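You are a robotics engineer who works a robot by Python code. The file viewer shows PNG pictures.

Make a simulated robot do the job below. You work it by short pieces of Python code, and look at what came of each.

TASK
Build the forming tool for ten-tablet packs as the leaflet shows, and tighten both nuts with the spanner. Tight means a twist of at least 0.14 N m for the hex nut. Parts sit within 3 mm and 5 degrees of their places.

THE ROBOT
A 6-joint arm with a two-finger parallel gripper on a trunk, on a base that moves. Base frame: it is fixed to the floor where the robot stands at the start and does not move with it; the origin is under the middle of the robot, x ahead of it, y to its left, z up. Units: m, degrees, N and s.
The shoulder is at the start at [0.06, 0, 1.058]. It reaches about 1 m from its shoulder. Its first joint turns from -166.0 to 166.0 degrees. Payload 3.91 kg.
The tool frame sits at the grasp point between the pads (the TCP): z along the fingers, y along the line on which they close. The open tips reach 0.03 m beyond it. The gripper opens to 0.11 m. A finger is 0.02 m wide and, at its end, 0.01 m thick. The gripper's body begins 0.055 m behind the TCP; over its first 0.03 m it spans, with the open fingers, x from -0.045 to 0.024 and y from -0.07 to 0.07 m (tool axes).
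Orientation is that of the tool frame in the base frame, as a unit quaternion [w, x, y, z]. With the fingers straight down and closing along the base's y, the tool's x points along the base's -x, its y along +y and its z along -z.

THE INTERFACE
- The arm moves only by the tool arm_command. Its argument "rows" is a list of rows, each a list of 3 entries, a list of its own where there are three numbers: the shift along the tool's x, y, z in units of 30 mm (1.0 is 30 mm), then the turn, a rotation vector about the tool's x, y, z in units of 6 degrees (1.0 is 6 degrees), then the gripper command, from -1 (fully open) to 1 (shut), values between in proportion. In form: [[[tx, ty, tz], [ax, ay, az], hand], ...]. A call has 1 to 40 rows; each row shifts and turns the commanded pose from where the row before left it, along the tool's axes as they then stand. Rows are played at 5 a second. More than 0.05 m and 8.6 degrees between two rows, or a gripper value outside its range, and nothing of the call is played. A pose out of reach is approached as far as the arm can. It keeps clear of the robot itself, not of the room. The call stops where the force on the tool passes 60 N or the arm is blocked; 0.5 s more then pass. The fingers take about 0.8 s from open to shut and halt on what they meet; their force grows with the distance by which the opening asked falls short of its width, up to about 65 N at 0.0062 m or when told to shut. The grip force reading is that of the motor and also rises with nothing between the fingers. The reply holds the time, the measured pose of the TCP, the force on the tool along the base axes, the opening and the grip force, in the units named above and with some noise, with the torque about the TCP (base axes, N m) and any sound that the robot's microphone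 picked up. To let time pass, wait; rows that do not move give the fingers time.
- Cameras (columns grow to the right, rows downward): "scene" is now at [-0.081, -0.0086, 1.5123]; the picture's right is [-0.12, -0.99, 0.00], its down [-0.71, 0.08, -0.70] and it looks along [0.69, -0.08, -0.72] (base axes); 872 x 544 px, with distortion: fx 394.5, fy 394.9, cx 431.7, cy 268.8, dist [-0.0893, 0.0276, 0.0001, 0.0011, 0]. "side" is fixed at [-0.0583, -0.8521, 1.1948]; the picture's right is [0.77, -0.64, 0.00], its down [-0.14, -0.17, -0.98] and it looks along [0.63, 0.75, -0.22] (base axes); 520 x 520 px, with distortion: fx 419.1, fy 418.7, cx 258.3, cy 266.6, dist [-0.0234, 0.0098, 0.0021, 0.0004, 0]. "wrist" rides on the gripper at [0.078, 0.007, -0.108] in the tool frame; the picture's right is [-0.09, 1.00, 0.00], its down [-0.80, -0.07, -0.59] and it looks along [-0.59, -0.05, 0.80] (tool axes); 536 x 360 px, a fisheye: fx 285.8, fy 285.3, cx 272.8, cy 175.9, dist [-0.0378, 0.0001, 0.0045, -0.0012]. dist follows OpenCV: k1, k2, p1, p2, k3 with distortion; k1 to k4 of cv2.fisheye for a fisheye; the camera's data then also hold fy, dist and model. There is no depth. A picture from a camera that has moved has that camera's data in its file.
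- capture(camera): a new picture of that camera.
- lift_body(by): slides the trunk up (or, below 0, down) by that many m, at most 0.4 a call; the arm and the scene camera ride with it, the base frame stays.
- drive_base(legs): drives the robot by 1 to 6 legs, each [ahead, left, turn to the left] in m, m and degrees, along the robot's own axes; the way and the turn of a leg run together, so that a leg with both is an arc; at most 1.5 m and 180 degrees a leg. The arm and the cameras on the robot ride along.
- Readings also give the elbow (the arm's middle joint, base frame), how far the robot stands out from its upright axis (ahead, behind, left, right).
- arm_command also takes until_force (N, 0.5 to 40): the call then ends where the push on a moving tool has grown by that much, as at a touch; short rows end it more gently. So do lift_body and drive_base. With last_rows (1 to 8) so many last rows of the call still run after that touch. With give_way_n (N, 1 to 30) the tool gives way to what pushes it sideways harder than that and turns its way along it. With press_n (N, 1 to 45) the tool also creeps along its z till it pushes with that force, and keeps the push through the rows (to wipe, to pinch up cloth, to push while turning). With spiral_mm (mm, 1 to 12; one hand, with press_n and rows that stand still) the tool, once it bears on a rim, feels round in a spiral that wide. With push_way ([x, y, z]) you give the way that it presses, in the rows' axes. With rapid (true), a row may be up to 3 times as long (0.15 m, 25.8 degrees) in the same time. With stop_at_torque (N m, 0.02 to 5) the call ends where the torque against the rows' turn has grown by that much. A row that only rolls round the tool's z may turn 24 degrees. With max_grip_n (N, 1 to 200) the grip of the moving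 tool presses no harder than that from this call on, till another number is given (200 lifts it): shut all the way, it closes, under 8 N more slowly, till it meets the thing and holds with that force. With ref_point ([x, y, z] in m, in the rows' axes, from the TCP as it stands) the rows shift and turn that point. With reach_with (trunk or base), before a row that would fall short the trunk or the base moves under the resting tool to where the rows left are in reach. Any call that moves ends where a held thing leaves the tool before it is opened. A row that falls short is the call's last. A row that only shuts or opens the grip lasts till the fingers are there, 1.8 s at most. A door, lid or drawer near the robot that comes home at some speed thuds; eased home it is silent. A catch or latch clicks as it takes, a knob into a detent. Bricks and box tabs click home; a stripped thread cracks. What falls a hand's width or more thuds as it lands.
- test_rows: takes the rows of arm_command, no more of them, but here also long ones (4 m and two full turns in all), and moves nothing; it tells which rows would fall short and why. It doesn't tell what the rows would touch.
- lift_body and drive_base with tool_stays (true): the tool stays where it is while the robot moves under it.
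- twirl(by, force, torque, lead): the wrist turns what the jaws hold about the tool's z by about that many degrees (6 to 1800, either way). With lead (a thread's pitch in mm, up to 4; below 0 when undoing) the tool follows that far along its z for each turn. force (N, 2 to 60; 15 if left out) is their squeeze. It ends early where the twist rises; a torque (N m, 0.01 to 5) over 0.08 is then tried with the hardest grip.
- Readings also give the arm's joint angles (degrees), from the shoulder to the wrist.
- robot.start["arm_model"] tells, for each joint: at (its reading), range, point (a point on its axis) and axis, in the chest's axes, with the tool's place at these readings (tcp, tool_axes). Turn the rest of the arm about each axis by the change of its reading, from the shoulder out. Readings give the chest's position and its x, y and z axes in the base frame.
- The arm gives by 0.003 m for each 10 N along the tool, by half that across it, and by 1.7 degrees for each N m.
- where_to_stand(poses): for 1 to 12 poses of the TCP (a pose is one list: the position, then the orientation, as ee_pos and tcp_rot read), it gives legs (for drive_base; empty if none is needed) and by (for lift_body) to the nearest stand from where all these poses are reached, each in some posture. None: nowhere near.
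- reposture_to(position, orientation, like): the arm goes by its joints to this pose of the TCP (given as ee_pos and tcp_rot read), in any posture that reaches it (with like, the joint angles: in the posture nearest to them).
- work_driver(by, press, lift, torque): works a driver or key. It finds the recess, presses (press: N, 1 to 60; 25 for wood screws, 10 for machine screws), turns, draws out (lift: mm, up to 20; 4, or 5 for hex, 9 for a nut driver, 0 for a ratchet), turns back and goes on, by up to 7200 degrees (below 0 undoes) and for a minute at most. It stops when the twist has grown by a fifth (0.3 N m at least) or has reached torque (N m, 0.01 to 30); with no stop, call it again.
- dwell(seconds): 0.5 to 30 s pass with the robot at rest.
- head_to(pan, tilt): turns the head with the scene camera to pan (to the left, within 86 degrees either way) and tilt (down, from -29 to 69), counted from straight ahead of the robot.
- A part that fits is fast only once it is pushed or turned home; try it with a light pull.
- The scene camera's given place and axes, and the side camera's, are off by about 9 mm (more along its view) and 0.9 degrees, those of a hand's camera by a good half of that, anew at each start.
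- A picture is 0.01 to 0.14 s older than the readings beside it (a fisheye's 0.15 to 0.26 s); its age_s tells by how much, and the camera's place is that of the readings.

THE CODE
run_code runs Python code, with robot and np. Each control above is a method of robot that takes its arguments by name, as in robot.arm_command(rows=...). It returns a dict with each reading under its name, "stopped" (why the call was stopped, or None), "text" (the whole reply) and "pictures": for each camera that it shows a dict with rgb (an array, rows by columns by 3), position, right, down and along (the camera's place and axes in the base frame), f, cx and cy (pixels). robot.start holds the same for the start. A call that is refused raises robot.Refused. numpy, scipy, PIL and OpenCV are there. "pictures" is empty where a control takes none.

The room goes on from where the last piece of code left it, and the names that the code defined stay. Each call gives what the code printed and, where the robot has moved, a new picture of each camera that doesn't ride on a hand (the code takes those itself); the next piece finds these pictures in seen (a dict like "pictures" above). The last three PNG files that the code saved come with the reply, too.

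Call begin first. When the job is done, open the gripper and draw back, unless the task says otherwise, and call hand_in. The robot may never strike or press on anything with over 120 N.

Request:
begin()

```text
The code runs in /workdir/runs/start0.
time_s: 0.0
ee_pos: [0.2583, 0.4033, 1.0938]
tcp_rot: [0.0, 0.001, 1.0, 0.0]
force: [0.6, -0.1, 0.1]
moment: [-0.03, -0.02, 0.03]
opening: 0.11
gripper_force: 0.1
joint angles: [-72.1, 23.2, 0.0, 87.4, 0.0, 69.3, 72.1]
elbow: [0.0973, 0.1219, 1.4736]
trunk travel left (down, up): [-0.473, 0.067]
robot x, y, heading: [-0.0012, -0.0005, -0.4]
stands out: [0.303, 0.28, 0.473, 0.28]
chest position: [0.0001, 0.0009, 1.0577]
chest axes: [[1.0, 0.0, 0.0], [0.0, 1.0, -0.0013], [0.0, 0.0013, 1.0]]
head pan, tilt: [-6.7, 45.7]
at 0 s; pictures: scene, side
```

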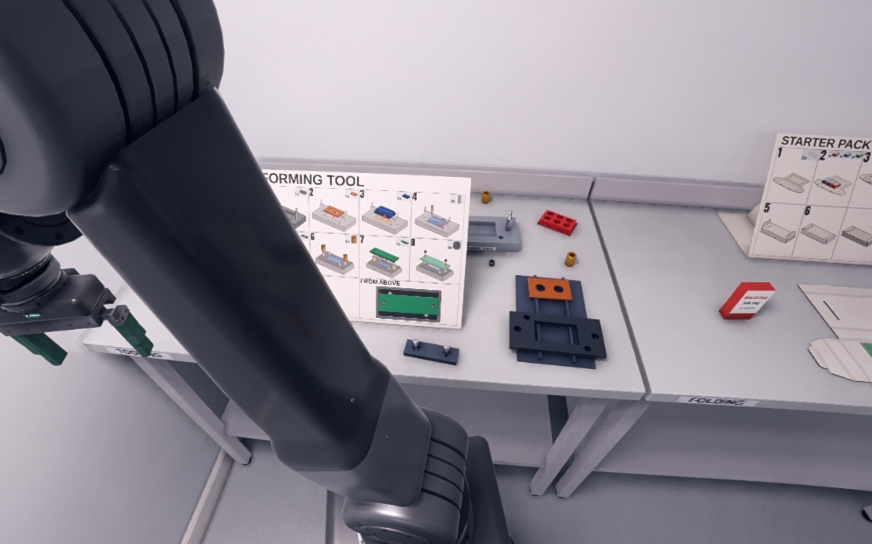

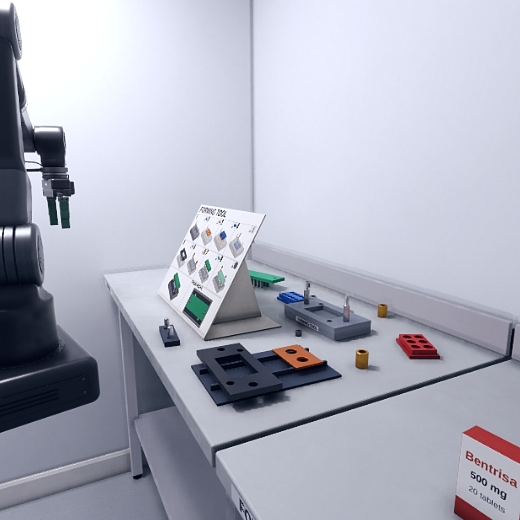

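```python
import numpy as np, cv2
from PIL import Image
print({k:v for k,v in robot.start.items() if k not in ('pictures','text')})
for c,p in robot.start['pictures'].items():
    print(c,{k:v for k,v in p.items() if k!='rgb'})
r=robot.capture(camera='wrist')
print(r['text'])
for c,p in r['pictures'].items():
    print(c,{k:v for k,v in p.items() if k!='rgb'})
    Image.fromarray(p['rgb']).resize((1072,720),Image.LANCZOS).save('w.png')
Image.fromarray(robot.start['pictures']['scene']['rgb']).crop((240,150,660,400)).resize((1680,1000),Image.LANCZOS).save('a.png')
Image.fromarray(robot.start['pictures']['side']['rgb']).crop((130,190,470,430)).resize((1360,960),Image.LANCZOS).save('b.png')
```

```text
{'stopped': None, 'time_s': 0.0, 'ee_pos': [0.2583, 0.4033, 1.0938], 'tcp_rot': [0.0, 0.001, 1.0, 0.0], 'force': [0.6, -0.1, 0.1], 'moment': [-0.03, -0.02, 0.03], 'opening': 0.11, 'gripper_force': 0.1, 'joint angles': [-72.1, 23.2, 0.0, 87.4, 0.0, 69.3, 72.1], 'elbow': [0.0973, 0.1219, 1.4736], 'trunk travel left (down, up)': [-0.473, 0.067], 'robot x, y, heading': [-0.0012, -0.0005, -0.4], 'stands out': [0.303, 0.28, 0.473, 0.28], 'chest position': [0.0001, 0.0009, 1.0577], 'chest axes': [[1.0, 0.0, 0.0], [0.0, 1.0, -0.0013], [0.0, 0.0013, 1.0]], 'head pan, tilt': [-6.7, 45.7], 'arm_model': {'at': [-72.11, 23.23, 0.0, 87.41, 0.0, 69.34, 72.12], 'range': [[-164.0, 164.0], [-84.0, 118.0], [0.0, 0.0], [2.0, 152.0], [-164.0, 164.0], [-115.0, 115.0], [-172.0, 172.0]], 'point': [[0.06, -0.0011, -0.1799], [0.06, -0.0013, 0.0001], [0.0756, 0.0469, 0.1187], [0.098, 0.1159, 0.4151], [0.1257, 0.2018, 0.3278], [0.258, 0.3999, 0.2417], [0.258, 0.4, 0.1717]], 'axis': [[0.0, 0.0013, -1.0], [-0.9517, 0.3071, 0.0004], [0.0, 0.0, 0.0], [-0.9517, 0.3071, 0.0004], [0.2874, 0.891, -0.3515], [-0.9517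, 0.3071, 0.0004], [0.0001, 0.0015, -1.0]], 'slides': [False, False, False, False, False, False, False], 'tcp': [0.258, 0.4002, 0.0367], 'tool_axes': [[-1.0, 0.0001, -0.0001], [0.0001, 1.0, 0.0015], [0.0001, 0.0015, -1.0]]}}
scene {'position': array([-0.081 , -0.0086,  1.5123]), 'right': array([-0.1164, -0.9932,  0.0012]), 'down': array([-0.7111,  0.0825, -0.6982]), 'along': array([ 0.6933, -0.0822, -0.7159]), 'f': 394.5, 'cx': 431.7, 'cy': 268.8, 'fy': 394.9, 'dist': array([-0.0893,  0.0276,  0.0001,  0.0011,  0.    ]), 'model': 'radial', 'age_s': 0.128}
wrist {'position': array([0.1798, 0.4105, 1.2027]), 'right': array([ 0.0886,  0.9961, -0.0014]), 'down': array([ 0.8015, -0.0705,  0.5937]), 'along': array([ 0.5913, -0.0537, -0.8046]), 'f': 285.8, 'cx': 272.8, 'cy': 175.9, 'fy': 285.3, 'dist': array([-0.0378,  0.0001,  0.0045, -0.0012]), 'model': 'fisheye', 'age_s': 0.211}
side {'position': array([-0.0583, -0.8521,  1.1948]), 'right': array([ 0.7657, -0.6432,  0.    ]), 'down': array([-0.1397, -0.1663, -0.9761]), 'along': array([ 0.6279,  0.7474, -0.2172]), 'f': 419.1, 'cx': 258.3, 'cy': 266.6, 'fy': 418.7, 'dist': array([-0.0234,  0.0098,  0.0021,  0.0004,  0.    ]), 'model': 'radial', 'age_s': 0.114}
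taken
wrist {'position': array([0.1798, 0.4105, 1.2027]), 'right': array([ 0.0886,  0.9961, -0.0014]), 'down': array([ 0.8015, -0.0705,  0.5937]), 'along': array([ 0.5913, -0.0537, -0.8046]), 'f': 285.8, 'cx': 272.8, 'cy': 175.9, 'fy': 285.3, 'dist': array([-0.0378,  0.0001,  0.0045, -0.0012]), 'model': 'fisheye', 'age_s': 0.211}
at 0 s; pictures: w.png, a.png, b.png
```

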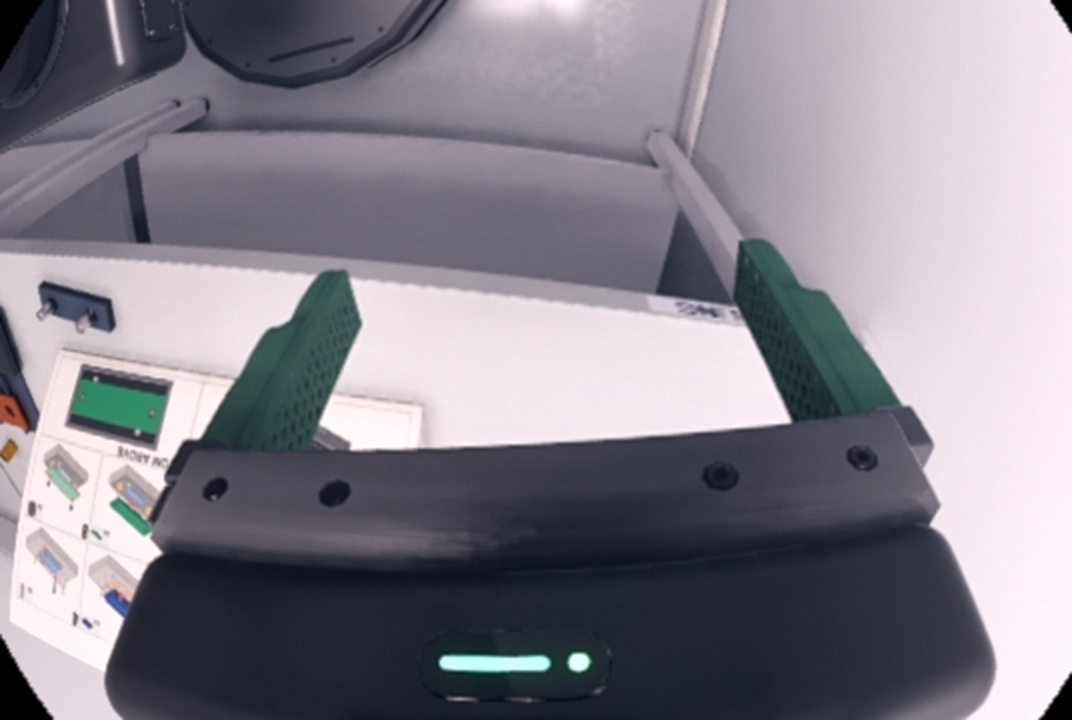

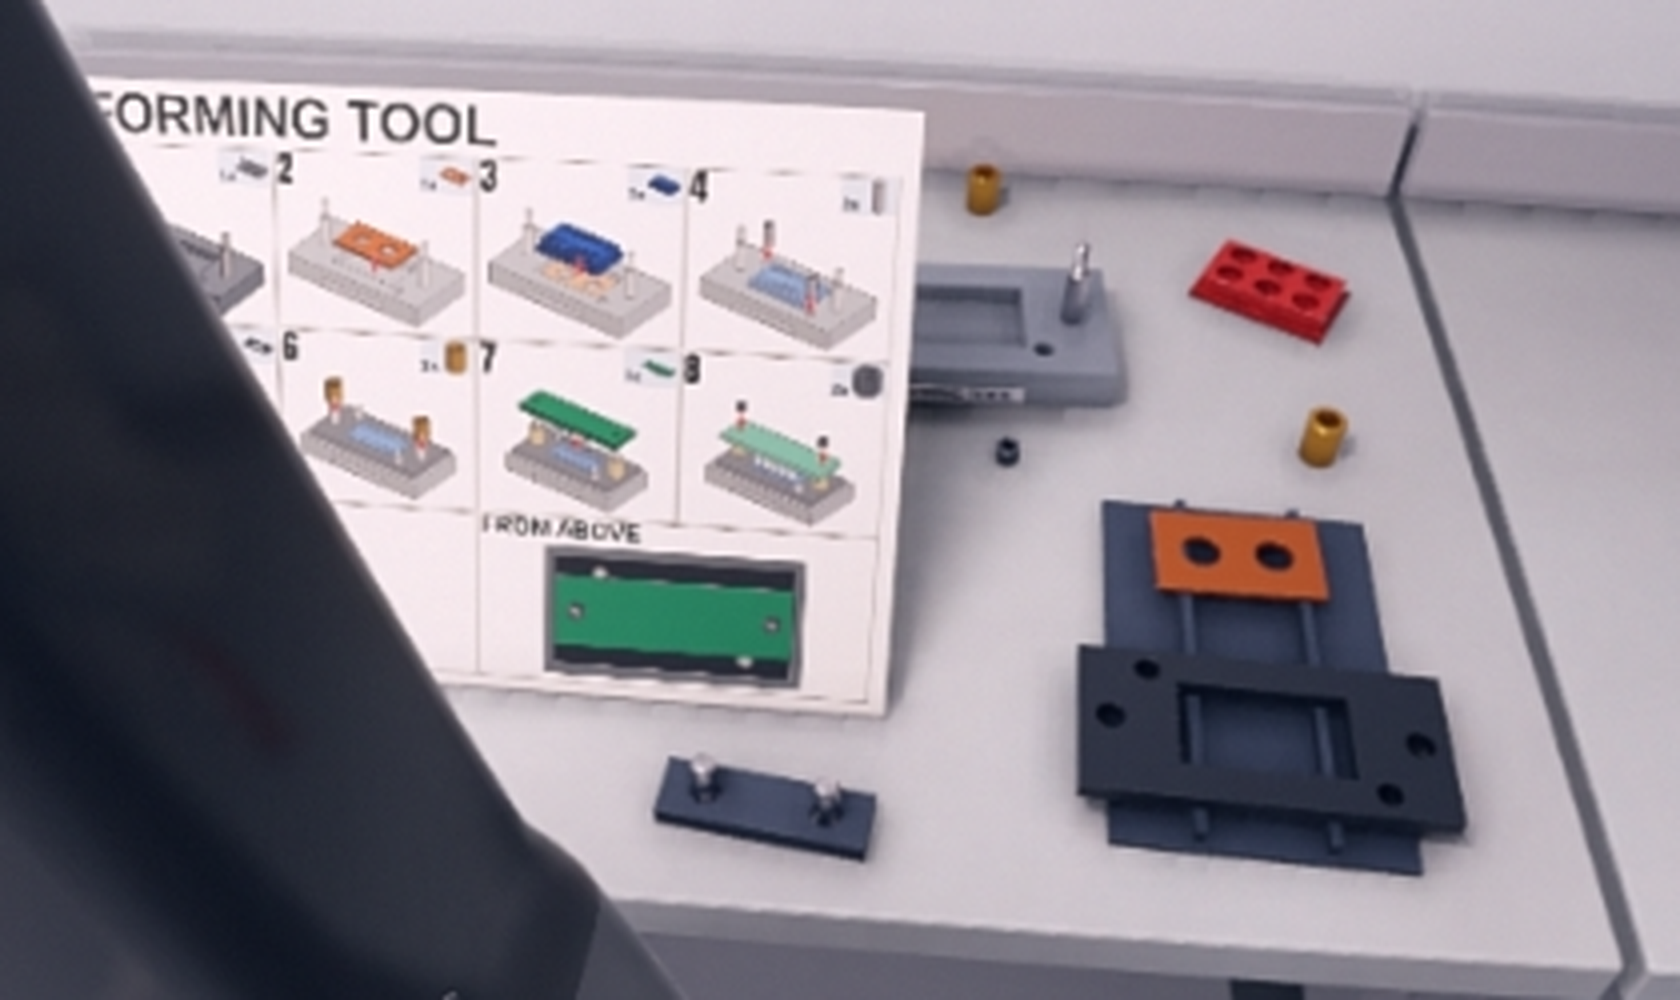

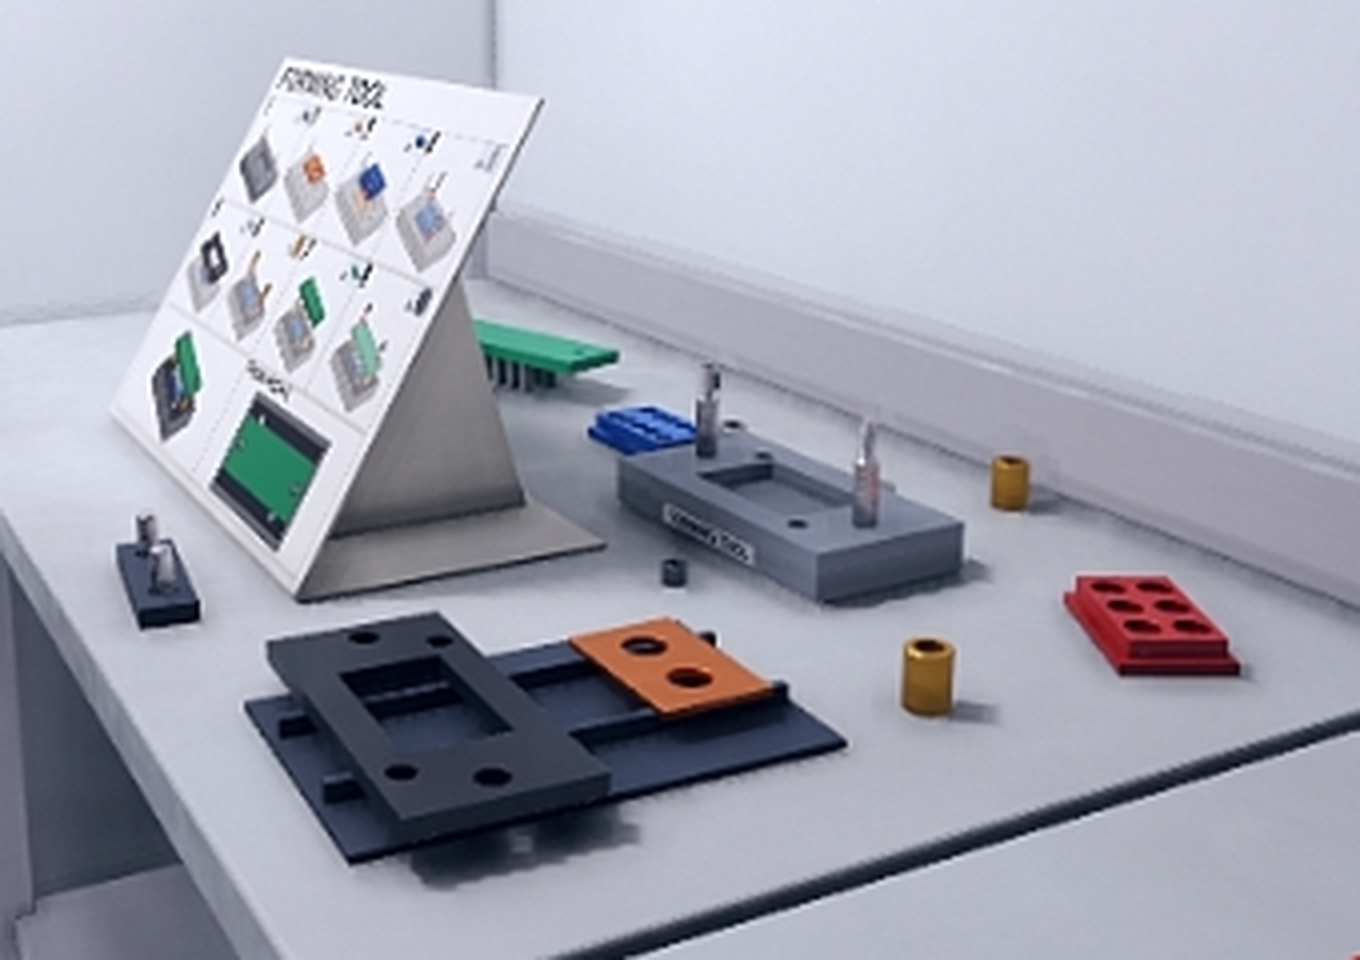

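```python
import os, pickle
from scipy.spatial.transform import Rotation as Rot
from PIL import ImageDraw
np.set_printoptions(precision=4,suppress=True,linewidth=160)
def unit(v): v=np.array(v,float); return v/np.linalg.norm(v)
def camR(p):
    M=np.array([p['right'],p['down'],p['along']]).T
    u,s,vt=np.linalg.svd(M); return u@vt
def K(p): return np.array([[p['f'],0,p['cx']],[0,p.get('fy',p['f']),p['cy']],[0,0,1.]])
def ray(p,uv):
    uv=np.array(uv,float).reshape(-1,1,2)
    if p['model']=='fisheye': n=cv2.fisheye.undistortPoints(uv,K(p),np.array(p['dist'],float))
    else: n=cv2.undistortPointsIter(uv,K(p),np.array(p['dist'],float),None,None,(3,50,1e-9)) if hasattr(cv2,'undistortPointsIter') else cv2.undistortPoints(uv,K(p),np.array(p['dist'],float))
    n=n.reshape(-1,2); d=np.c_[n,np.ones(len(n))]@camR(p).T
    d/=np.linalg.norm(d,axis=1,keepdims=True)
    return d[0] if len(d)==1 else d
def proj(p,X):
    X=np.array(X,float).reshape(-1,3); c=(X-p['position'])@camR(p)
    if p['model']=='fisheye':
        r=np.hypot(c[:,0],c[:,1]); th=np.arctan2(r,c[:,2]); k=p['dist']
        td=th*(1+k[0]*th**2+k[1]*th**4+k[2]*th**6+k[3]*th**8)
        s=td/np.maximum(r,1e-12)
        uv=np.c_[p['f']*s*c[:,0]+p['cx'],p['fy']*s*c[:,1]+p['cy']]
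    else:
        uv=cv2.projectPoints(c.reshape(-1,1,3),np.zeros(3),np.zeros(3),K(p),np.array(p['dist'],float))[0].reshape(-1,2)
    return uv[0] if len(uv)==1 else uv
def onz(p,uv,z):
    d=np.atleast_2d(ray(p,uv)); t=(z-p['position'][2])/d[:,2]
    X=p['position']+d*t[:,None]; return X[0] if len(X)==1 else X
def tri(obs):
    A=np.zeros((3,3));b=np.zeros(3)
    for p,uv in obs:
        d=ray(p,uv);M=np.eye(3)-np.outer(d,d);A+=M;b+=M@p['position']
    X=np.linalg.solve(A,b)
    return X,[np.round(proj(p,X)-np.array(uv),1) for p,uv in obs]
S0=robot.start['pictures']['scene'];D0=robot.start['pictures']['side']
a=lambda x,y:(240+x/4-.375,150+y/4-.375)
b=lambda x,y:(130+x/4-.375,190+y/4-.375)
pts={'bush1 top':(a(1326,417),b(929,647)),'bush2 top':(a(983,172),b(1010,461)),'nut':(a(1007,445),b(674,565)),'post top':(a(1082,246),b(868,420)),
'base FR top':(a(1122,375),b(820,556)),'base FR bot':(a(1120,405),b(820,601)),'leaf TR':(a(924,112),b(543,98)),'leaf BR':(a(885,714),b(300,598)),'tray FR':(a(1421,873),b(352,861)),'tray BR':(a(1362,524),b(846,743)),
'black FR':(a(1466,822),b(405,820)),'black BR':(a(1438,679),b(609,772)),'black FL':(a(1079,790),b(267,640)),'orange FR':(a(1328,598),b(663,714)),'pin1':(a(703,762),b(147,518)),'pin2':(a(827,788),b(163,548)),'red FR':(a(1320,342),b(1120,672))}
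for k,(u,v) in pts.items(): print(k,*tri([(S0,u),(D0,v)]))
```

```text
bush1 top [ 0.5544 -0.42    0.8704] [array([ 0.2, -0.8]), array([-0.7,  0.9])]
bush2 top [ 0.837  -0.2727  0.8642] [array([ 0.4, -1.6]), array([-1.1,  1.5])]
nut [ 0.5762 -0.2319  0.8485] [array([ 0.3, -1.3]), array([-1. ,  1.1])]
post top [ 0.6654 -0.2912  0.9276] [array([ 0.6, -2.1]), array([-1.4,  1.9])]
base FR top [ 0.6081 -0.3092  0.8686] [array([ 0.3, -1.3]), array([-0.9,  1.2])]
base FR bot [ 0.6069 -0.3115  0.8442] [array([ 0.3, -1.2]), array([-0.9,  1.1])]
leaf TR [ 0.5445 -0.1566  1.106 ] [array([ 0.3, -1.2]), array([-0.6,  0.9])]
leaf BR [ 0.3953 -0.1269  0.8429] [array([ 0.2, -2.1]), array([-1.6,  1.4])]
tray FR [ 0.2657 -0.3667  0.8469] [array([ 0. , -1.2]), array([-1.1,  1. ])]
tray BR [ 0.4902 -0.4246  0.8449] [array([ 0.2, -0.9]), array([-0.8,  0.9])]
black FR [ 0.2769 -0.387   0.8694] [array([ 0. , -0.9]), array([-0.9,  0.8])]
black BR [ 0.3611 -0.4087  0.8687] [array([ 0.1, -1. ]), array([-0.9,  1. ])]
black FL [ 0.324  -0.2088  0.8661] [array([ 0.2, -2.6]), array([-2.1,  1.8])]
orange FR [ 0.4258 -0.375   0.8609] [array([ 0.1, -0.7]), array([-0.6,  0.7])]
pin1 [ 0.3573 -0.0292  0.8708] [array([ 0.2, -2.1]), array([-1.4,  1.2])]
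pin2 [ 0.3351 -0.0869  0.874 ] [array([ 0.3, -2.8]), array([-2. ,  1.6])]
red FR [ 0.6531 -0.4612  0.8421] [array([ 0.3, -1.1]), array([-1. ,  1.2])]
at 0 s; pictures: none, as the robot has not moved
```

```python
ST={'r':robot.start,'g':-1.0}
def q2R(q): return Rot.from_quat([q[1],q[2],q[3],q[0]]).as_matrix()
def R2q(R): q=Rot.from_matrix(R).as_quat(); return [q[3],q[0],q[1],q[2]]
def pose(r=None):
    r=r or ST['r']; return np.array(r['ee_pos']),q2R(r['tcp_rot'])
def Rz(a): return Rot.from_euler('z',a,degrees=True).as_matrix()
def Ry(a): return Rot.from_euler('y',a,degrees=True).as_matrix()
def Rx(a): return Rot.from_euler('x',a,degrees=True).as_matrix()
RD=np.diag([-1.,1,-1])
def down(yaw=0,pitch=0,roll=0):
    # pitch>0: fingers point forward (away from camera side)
    return Rz(yaw)@Rx(roll)@Ry(-pitch)@RD
def gw(w): return float(np.clip(1-2*w/0.11,-1,1))
def mkrows(p0,R0,p1,R1,g,step=0.03,ang=6.0,n=None):
    rv=Rot.from_matrix(R0.T@R1).as_rotvec()
    if n is None: n=max(1,int(np.ceil(np.linalg.norm(p1-p0)/step)),int(np.ceil(np.degrees(np.linalg.norm(rv))/ang)))
    rows=[];R=R0.copy()
    for i in range(n):
        rows.append([list(map(float,R.T@(p1-p0)/n/0.03)),list(map(float,np.degrees(rv)/n/6)),float(g)])
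        R=R@Rot.from_rotvec(rv/n).as_matrix()
    return rows
def brief(r):
    p,R=pose(r); 
    print('t',r['time_s'],'p',p,'z',R[:,2].round(3),'yaw %.1f'%(np.degrees(np.arctan2(R[1,1],R[0,1]))-90),'F',r['force'],'M',r['moment'],'op',r['opening'],'gf',r['gripper_force'],'stop',r['stopped'],{k:v for k,v in r.items() if 'sound' in k or 'heard' in k})
def cmd(rows,v=True,**kw):
    r=robot.arm_command(rows=rows,**kw); ST['r']=r; ST['g']=rows[-1][2]
    if v: brief(r)
    return r
Z3=[0.,0.,0.]
def move(p1=None,R1=None,g=None,step=0.03,ang=6.0,v=True,hold=0,**kw):
    p0,R0=pose()
    p1=p0 if p1 is None else np.array(p1,float); R1=R0 if R1 is None else R1
    g=ST['g'] if g is None else g
    rows=mkrows(p0,R0,p1,R1,g,step,ang)+[[Z3,Z3,float(g)]]*hold
    while rows:
        r=cmd(rows[:40],v=False,**kw); rows=rows[40:]
        if r['stopped']: break
    if v: brief(r)
    return r
def test(p1,R1):
    p0,R0=pose(); r=robot.test_rows(rows=mkrows(p0,R0,np.array(p1,float),R1,ST['g'],0.05,8.5)[:40]); print(r['text']); return r
PICS={}
def cap(name=None,cam='wrist',s=2,save=True,rot=False):
    r=robot.capture(camera=cam); p=r['pictures'][cam]; p['tcp']=pose(); p['op']=ST['r']['opening']
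    if name: 
        PICS[name]=p
        if save:
            im=Image.fromarray(p['rgb']); im=im.resize((im.width*s,im.height*s),Image.LANCZOS)
            if rot: im=im.rotate(180)
            im.save(name+'.png')
    return p
r=move([0.30,0.38,1.27],down(0))
print(r['text'])
r=move([0.55,0.25,1.27],down(0))
cap('v1')
r=move([0.68,0.05,1.25],down(0))
cap('v2')
```

```text
t 2.6 p [0.3006 0.3802 1.2695] z [ 0.  0. -1.] yaw -0.1 F [0.4, -0.1, 0.1] M [0.03, -0.01, 0.0] op 0.11 gf 0.0 stop None {}
time_s: 2.6
ee_pos: [0.3006, 0.3802, 1.2695]
tcp_rot: [0.0, 0.001, 1.0, 0.0]
force: [0.4, -0.1, 0.1]
moment: [0.03, -0.01, 0.0]
opening: 0.11
gripper_force: 0.0
joint angles: [-66.0, 17.3, 0.0, 66.2, 0.0, 96.6, 66.0]
elbow: [0.0938, 0.0724, 1.4831]
joints allow a turn about the tool's z of: [100.0, -230.0]
trunk travel left (down, up): [-0.473, 0.067]
robot x, y, heading: [-0.0012, -0.0005, -0.4]
stands out: [0.347, 0.28, 0.451, 0.28]
chest position: [0.0002, 0.0008, 1.0577]
chest axes: [[1.0, 0.0, -0.0001], [0.0, 1.0, -0.0011], [0.0001, 0.0011, 1.0]]
head pan, tilt: [-6.7, 45.7]
t 5.7 p [0.5499 0.2502 1.2704] z [ 0.  0. -1.] yaw -0.1 F [-0.7, 0.3, -0.3] M [0.03, -0.02, -0.01] op 0.11 gf 0.2 stop None {}
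t 8.5 p [0.681  0.0486 1.2494] z [-0.002  0.    -1.   ] yaw -0.1 F [-0.3, -0.3, -0.3] M [-0.01, -0.01, 0.03] op 0.11 gf 0.1 stop None {}
at 9 s; pictures: scene, side, v1.png, v2.png
```

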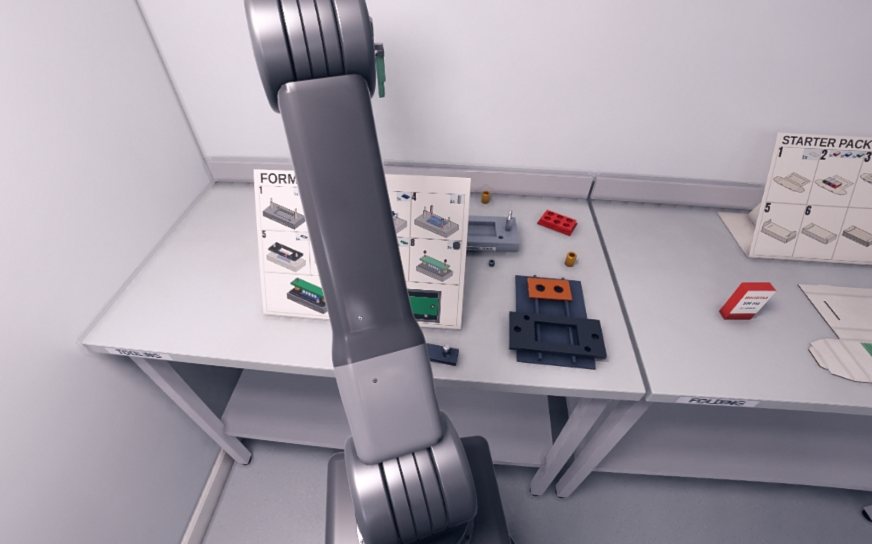

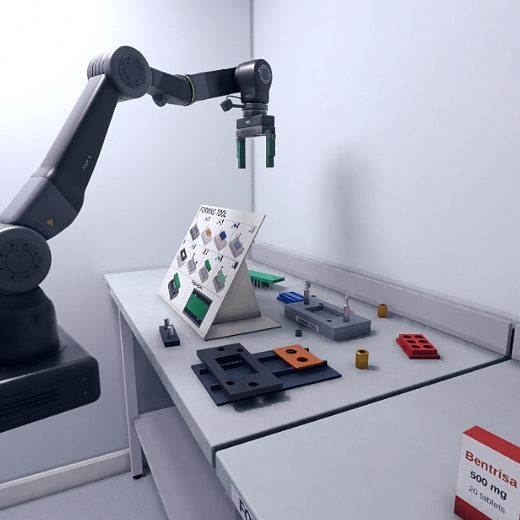

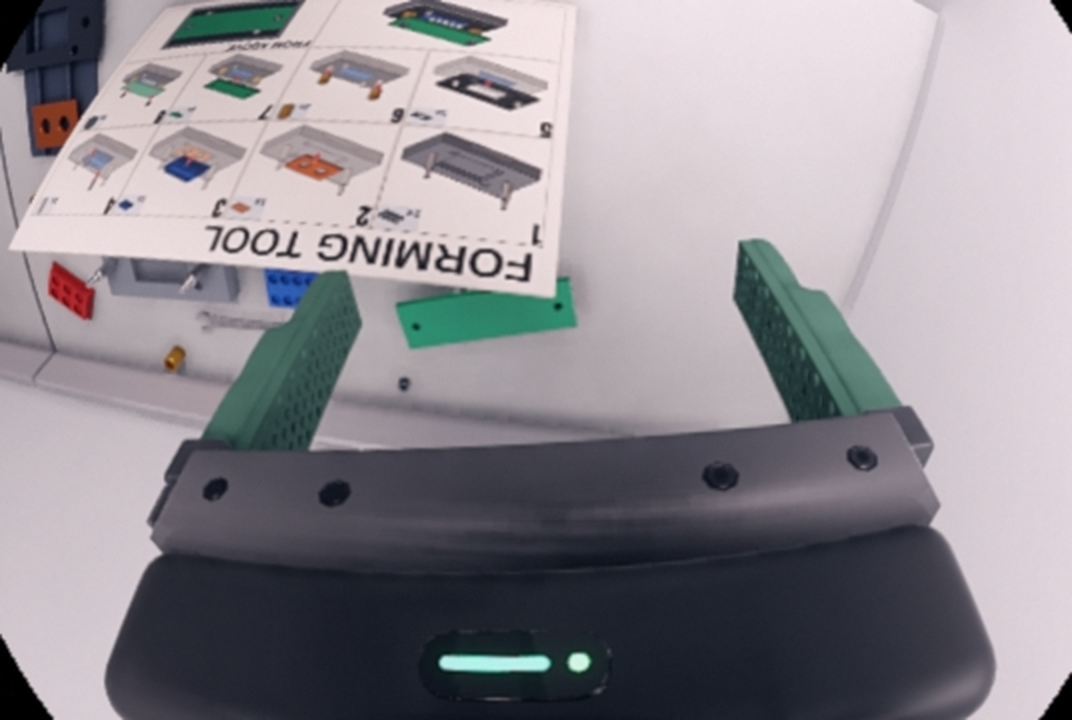

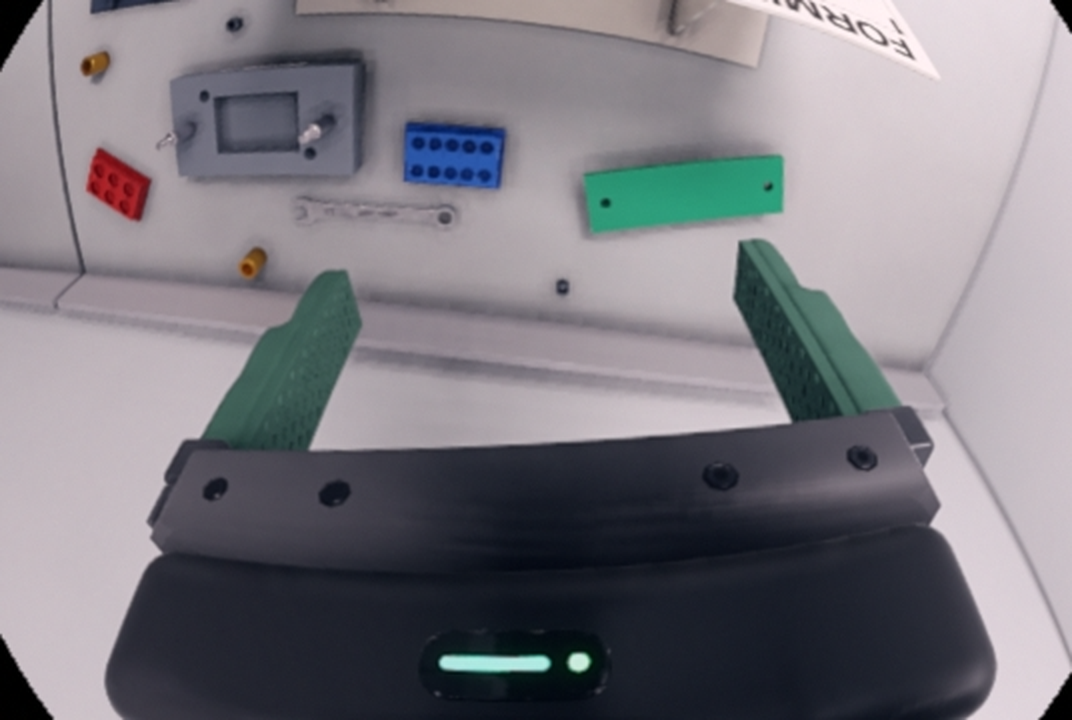

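```python
h=lambda x,y:(x/2-.25,y/2-.25)
v1=PICS['v1'];v2=PICS['v2']
print('TL',tri([(seen['scene'],(254,170)),(D0,b(287,58)),(v1,h(556,296)),(v2,h(940,78))]))
print('TR',tri([(seen['scene'],a(924,112)),(D0,b(543,98)),(v1,h(10,249))]))
print('BL',tri([(seen['scene'],(263,315)),(D0,b(110,412)),(v1,h(577,3))]))
for k,uv,z in [('nut2',(562,287),.85),('blue',(455,158),.855),('green',(685,194),.87),('span open',(303,211),.845),('span ring',(445,216),.845),('bush2',(250,268),.865),('bush1',(90,67),.865),('nut1',(234,24),.85),('basec',(258,122),.868),('foot1',(756,66),.842),('foot2',(296,14),.842)]:
    print(k,onz(v2,h(*uv),z))
print(robot.where_to_stand(poses=[[0.40,0.12,1.07]+R2q(down(-11,35)),[0.38,-0.05,1.07]+R2q(down(-11,35)),[0.33,0.12,0.96]+R2q(down(-11,35)),[0.31,-0.05,0.96]+R2q(down(-11,35))])['text'])
```

```text
TL (array([0.6346, 0.2541, 1.1035]), [array([ 3.9, -2.5]), array([-2.1,  0. ]), array([ 5.2, -2.2]), array([-2.1,  2. ])])
TR (array([ 0.5385, -0.1597,  1.1091]), [array([ 2.4, -1. ]), array([-1.7, -0.3]), array([2. , 0.6])])
BL (array([0.4849, 0.2875, 0.8385]), [array([ 3.7, -3.6]), array([-3.3,  1.2]), array([2.3, 0.9])])
nut2 [0.8952 0.0449 0.85  ]
blue [ 0.7453 -0.0421  0.855 ]
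green [0.7921 0.1662 0.87  ]
span open [ 0.7792 -0.212   0.845 ]
span ring [ 0.8066 -0.0631  0.845 ]
bush2 [ 0.8257 -0.2861  0.865 ]
bush1 [ 0.5463 -0.4298  0.865 ]
nut1 [ 0.5675 -0.2384  0.85  ]
basec [ 0.6714 -0.2242  0.868 ]
foot1 [0.6724 0.2421 0.842 ]
foot2 [ 0.5771 -0.1746  0.842 ]
legs: [[-0.075, 0.075, 0.0]]
by: 0.0
at 9 s; pictures: scene, side
```

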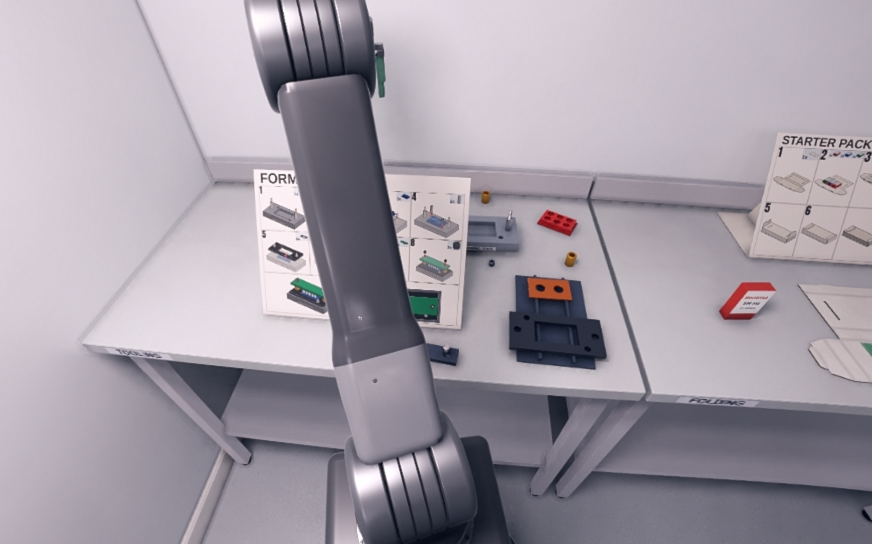

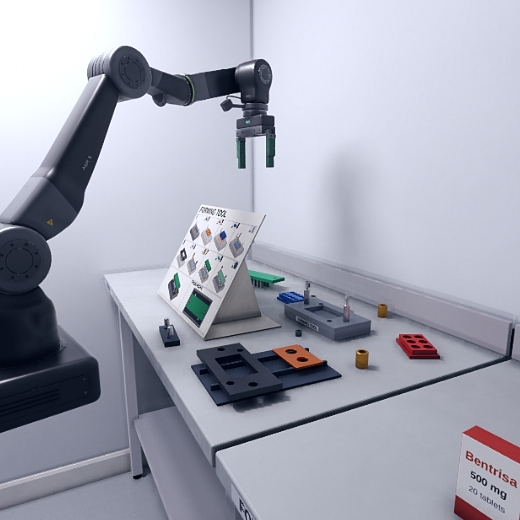

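```python
TL=np.array([0.632,0.254,1.105]);TR=np.array([0.538,-0.160,1.107]);BR=np.array([0.392,-0.127,0.843]);BL=np.array([0.486,0.287,0.841])
def LP(u,v): return TL+(TR-TL)*u+(BL-TL)*v
def rect(p,name,u0=0,u1=1,v0=0,v1=1,s=3600):
    W=int((u1-u0)*0.424*s);H=int((v1-v0)*0.302*s)
    uu,vv=np.meshgrid(np.linspace(u0,u1,W),np.linspace(v0,v1,H))
    X=TL+(TR-TL)*uu.reshape(-1,1)+(BL-TL)*vv.reshape(-1,1)
    m=proj(p,X).reshape(H,W,2).astype(np.float32)
    Image.fromarray(cv2.remap(p['rgb'],m[...,0],m[...,1],cv2.INTER_CUBIC)).save(name+'.png')
off=Rz(-13)@np.array([-0.045,0,0.085])
move([0.50,0.16,1.27],down(-13,30))
move(LP(.25,.25)+off)
p=cap('L1',save=False);rect(p,'L1',0,.55,0,.7,4500)
test(LP(.75,.25)+off,down(-13,30))
move(LP(.75,.25)+off)
p=cap('L2',save=False);rect(p,'L2',.45,1,0,.7,4500)
test(LP(.75,.55)+off,down(-13,30))
```

```text
t 11.2 p [0.4993 0.1606 1.273 ] z [ 0.488 -0.108 -0.866] yaw -12.6 F [0.7, 0.2, 1.0] M [-0.01, 0.06, 0.02] op 0.11 gf 0.1 stop None {}
t 12.9 p [0.5294 0.1708 1.1236] z [ 0.487 -0.11  -0.866] yaw -12.6 F [-0.9, 0.4, 0.0] M [0.01, 0.03, -0.04] op 0.11 gf 0.1 stop None {}
every row is in reach
t 15.0 p [ 0.4809 -0.0417  1.1242] z [ 0.488 -0.108 -0.866] yaw -12.6 F [0.3, -0.4, -0.2] M [-0.02, -0.01, 0.02] op 0.11 gf 0.0 stop None {}
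every row is in reach
at 15 s; pictures: scene, side, L1.png, L2.png
```

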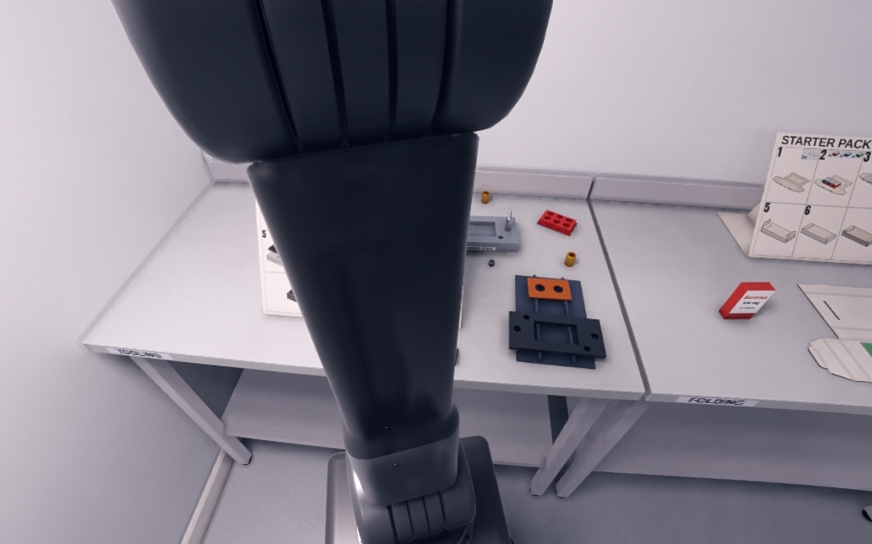

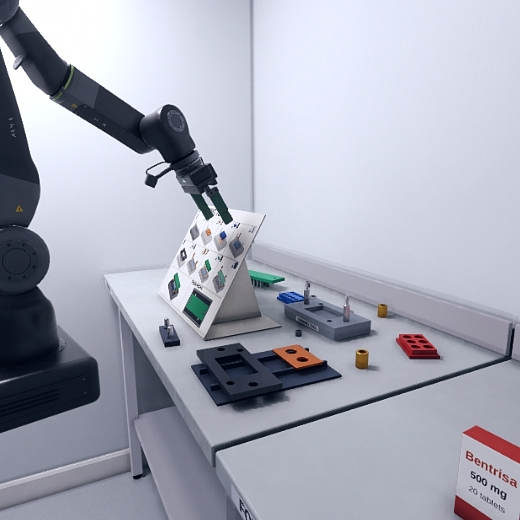

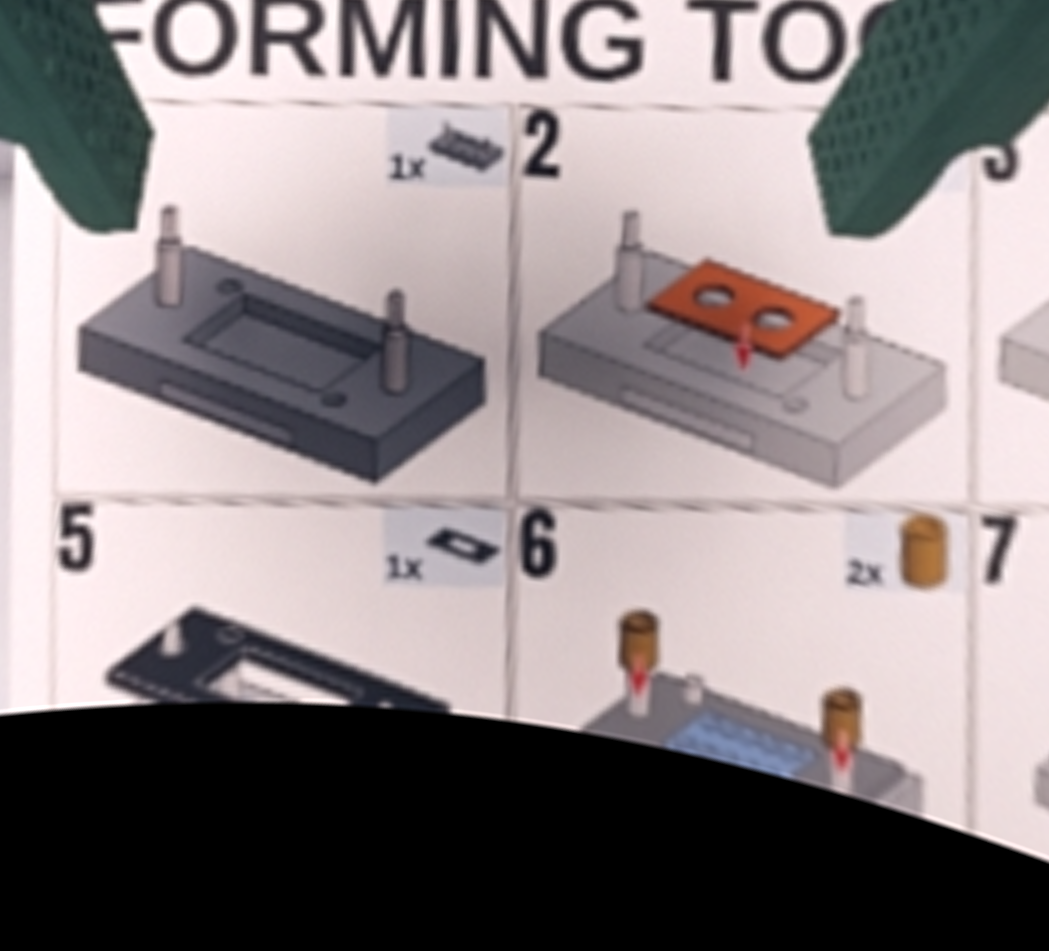

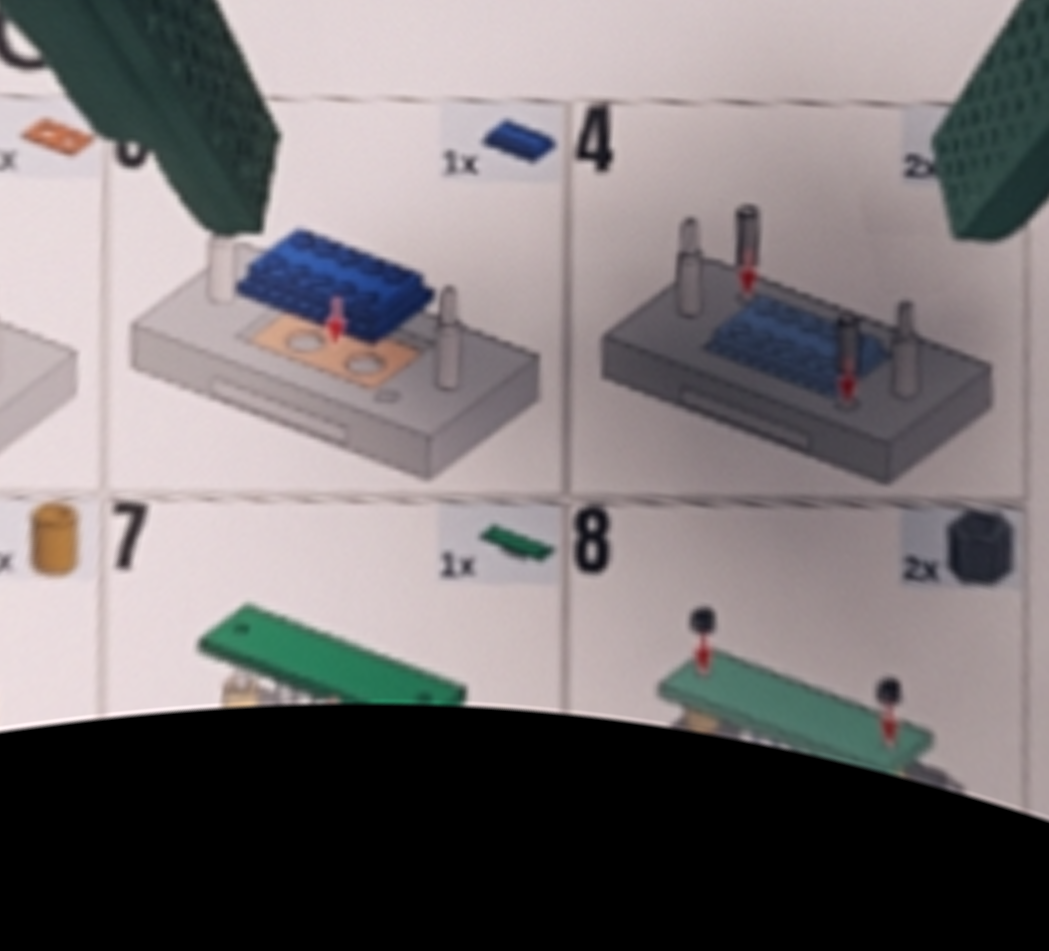

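```python
move(LP(.75,.55)+off)
p=cap('L3',save=False);rect(p,'L3',.45,1,0.3,1,4500)
move(LP(.25,.55)+off)
p=cap('L4',save=False);rect(p,'L4',0,.55,0.3,1,4500)
test(LP(.25,.75)+off,down(-13,30))
move(LP(.25,.75)+off)
p=cap('L5',save=False);rect(p,'L5',0,.6,0.5,1,4500)
```

```text
t 16.3 p [ 0.4368 -0.0274  1.0455] z [ 0.491 -0.111 -0.864] yaw -12.6 F [0.0, 0.2, -0.5] M [0.01, 0.0, -0.02] op 0.11 gf 0.0 stop None {}
t 18.2 p [0.4839 0.1784 1.0463] z [ 0.489 -0.112 -0.865] yaw -12.6 F [0.3, 0.3, 0.4] M [0.05, -0.02, 0.0] op 0.11 gf 0.0 stop None {}
every row is in reach
t 19.2 p [0.4556 0.187  0.9924] z [ 0.489 -0.113 -0.865] yaw -12.8 F [-0.1, -0.3, 0.6] M [-0.01, 0.01, -0.01] op 0.11 gf 0.0 stop None {}
at 19 s; pictures: scene, side, L3.png, L4.png, L5.png
```

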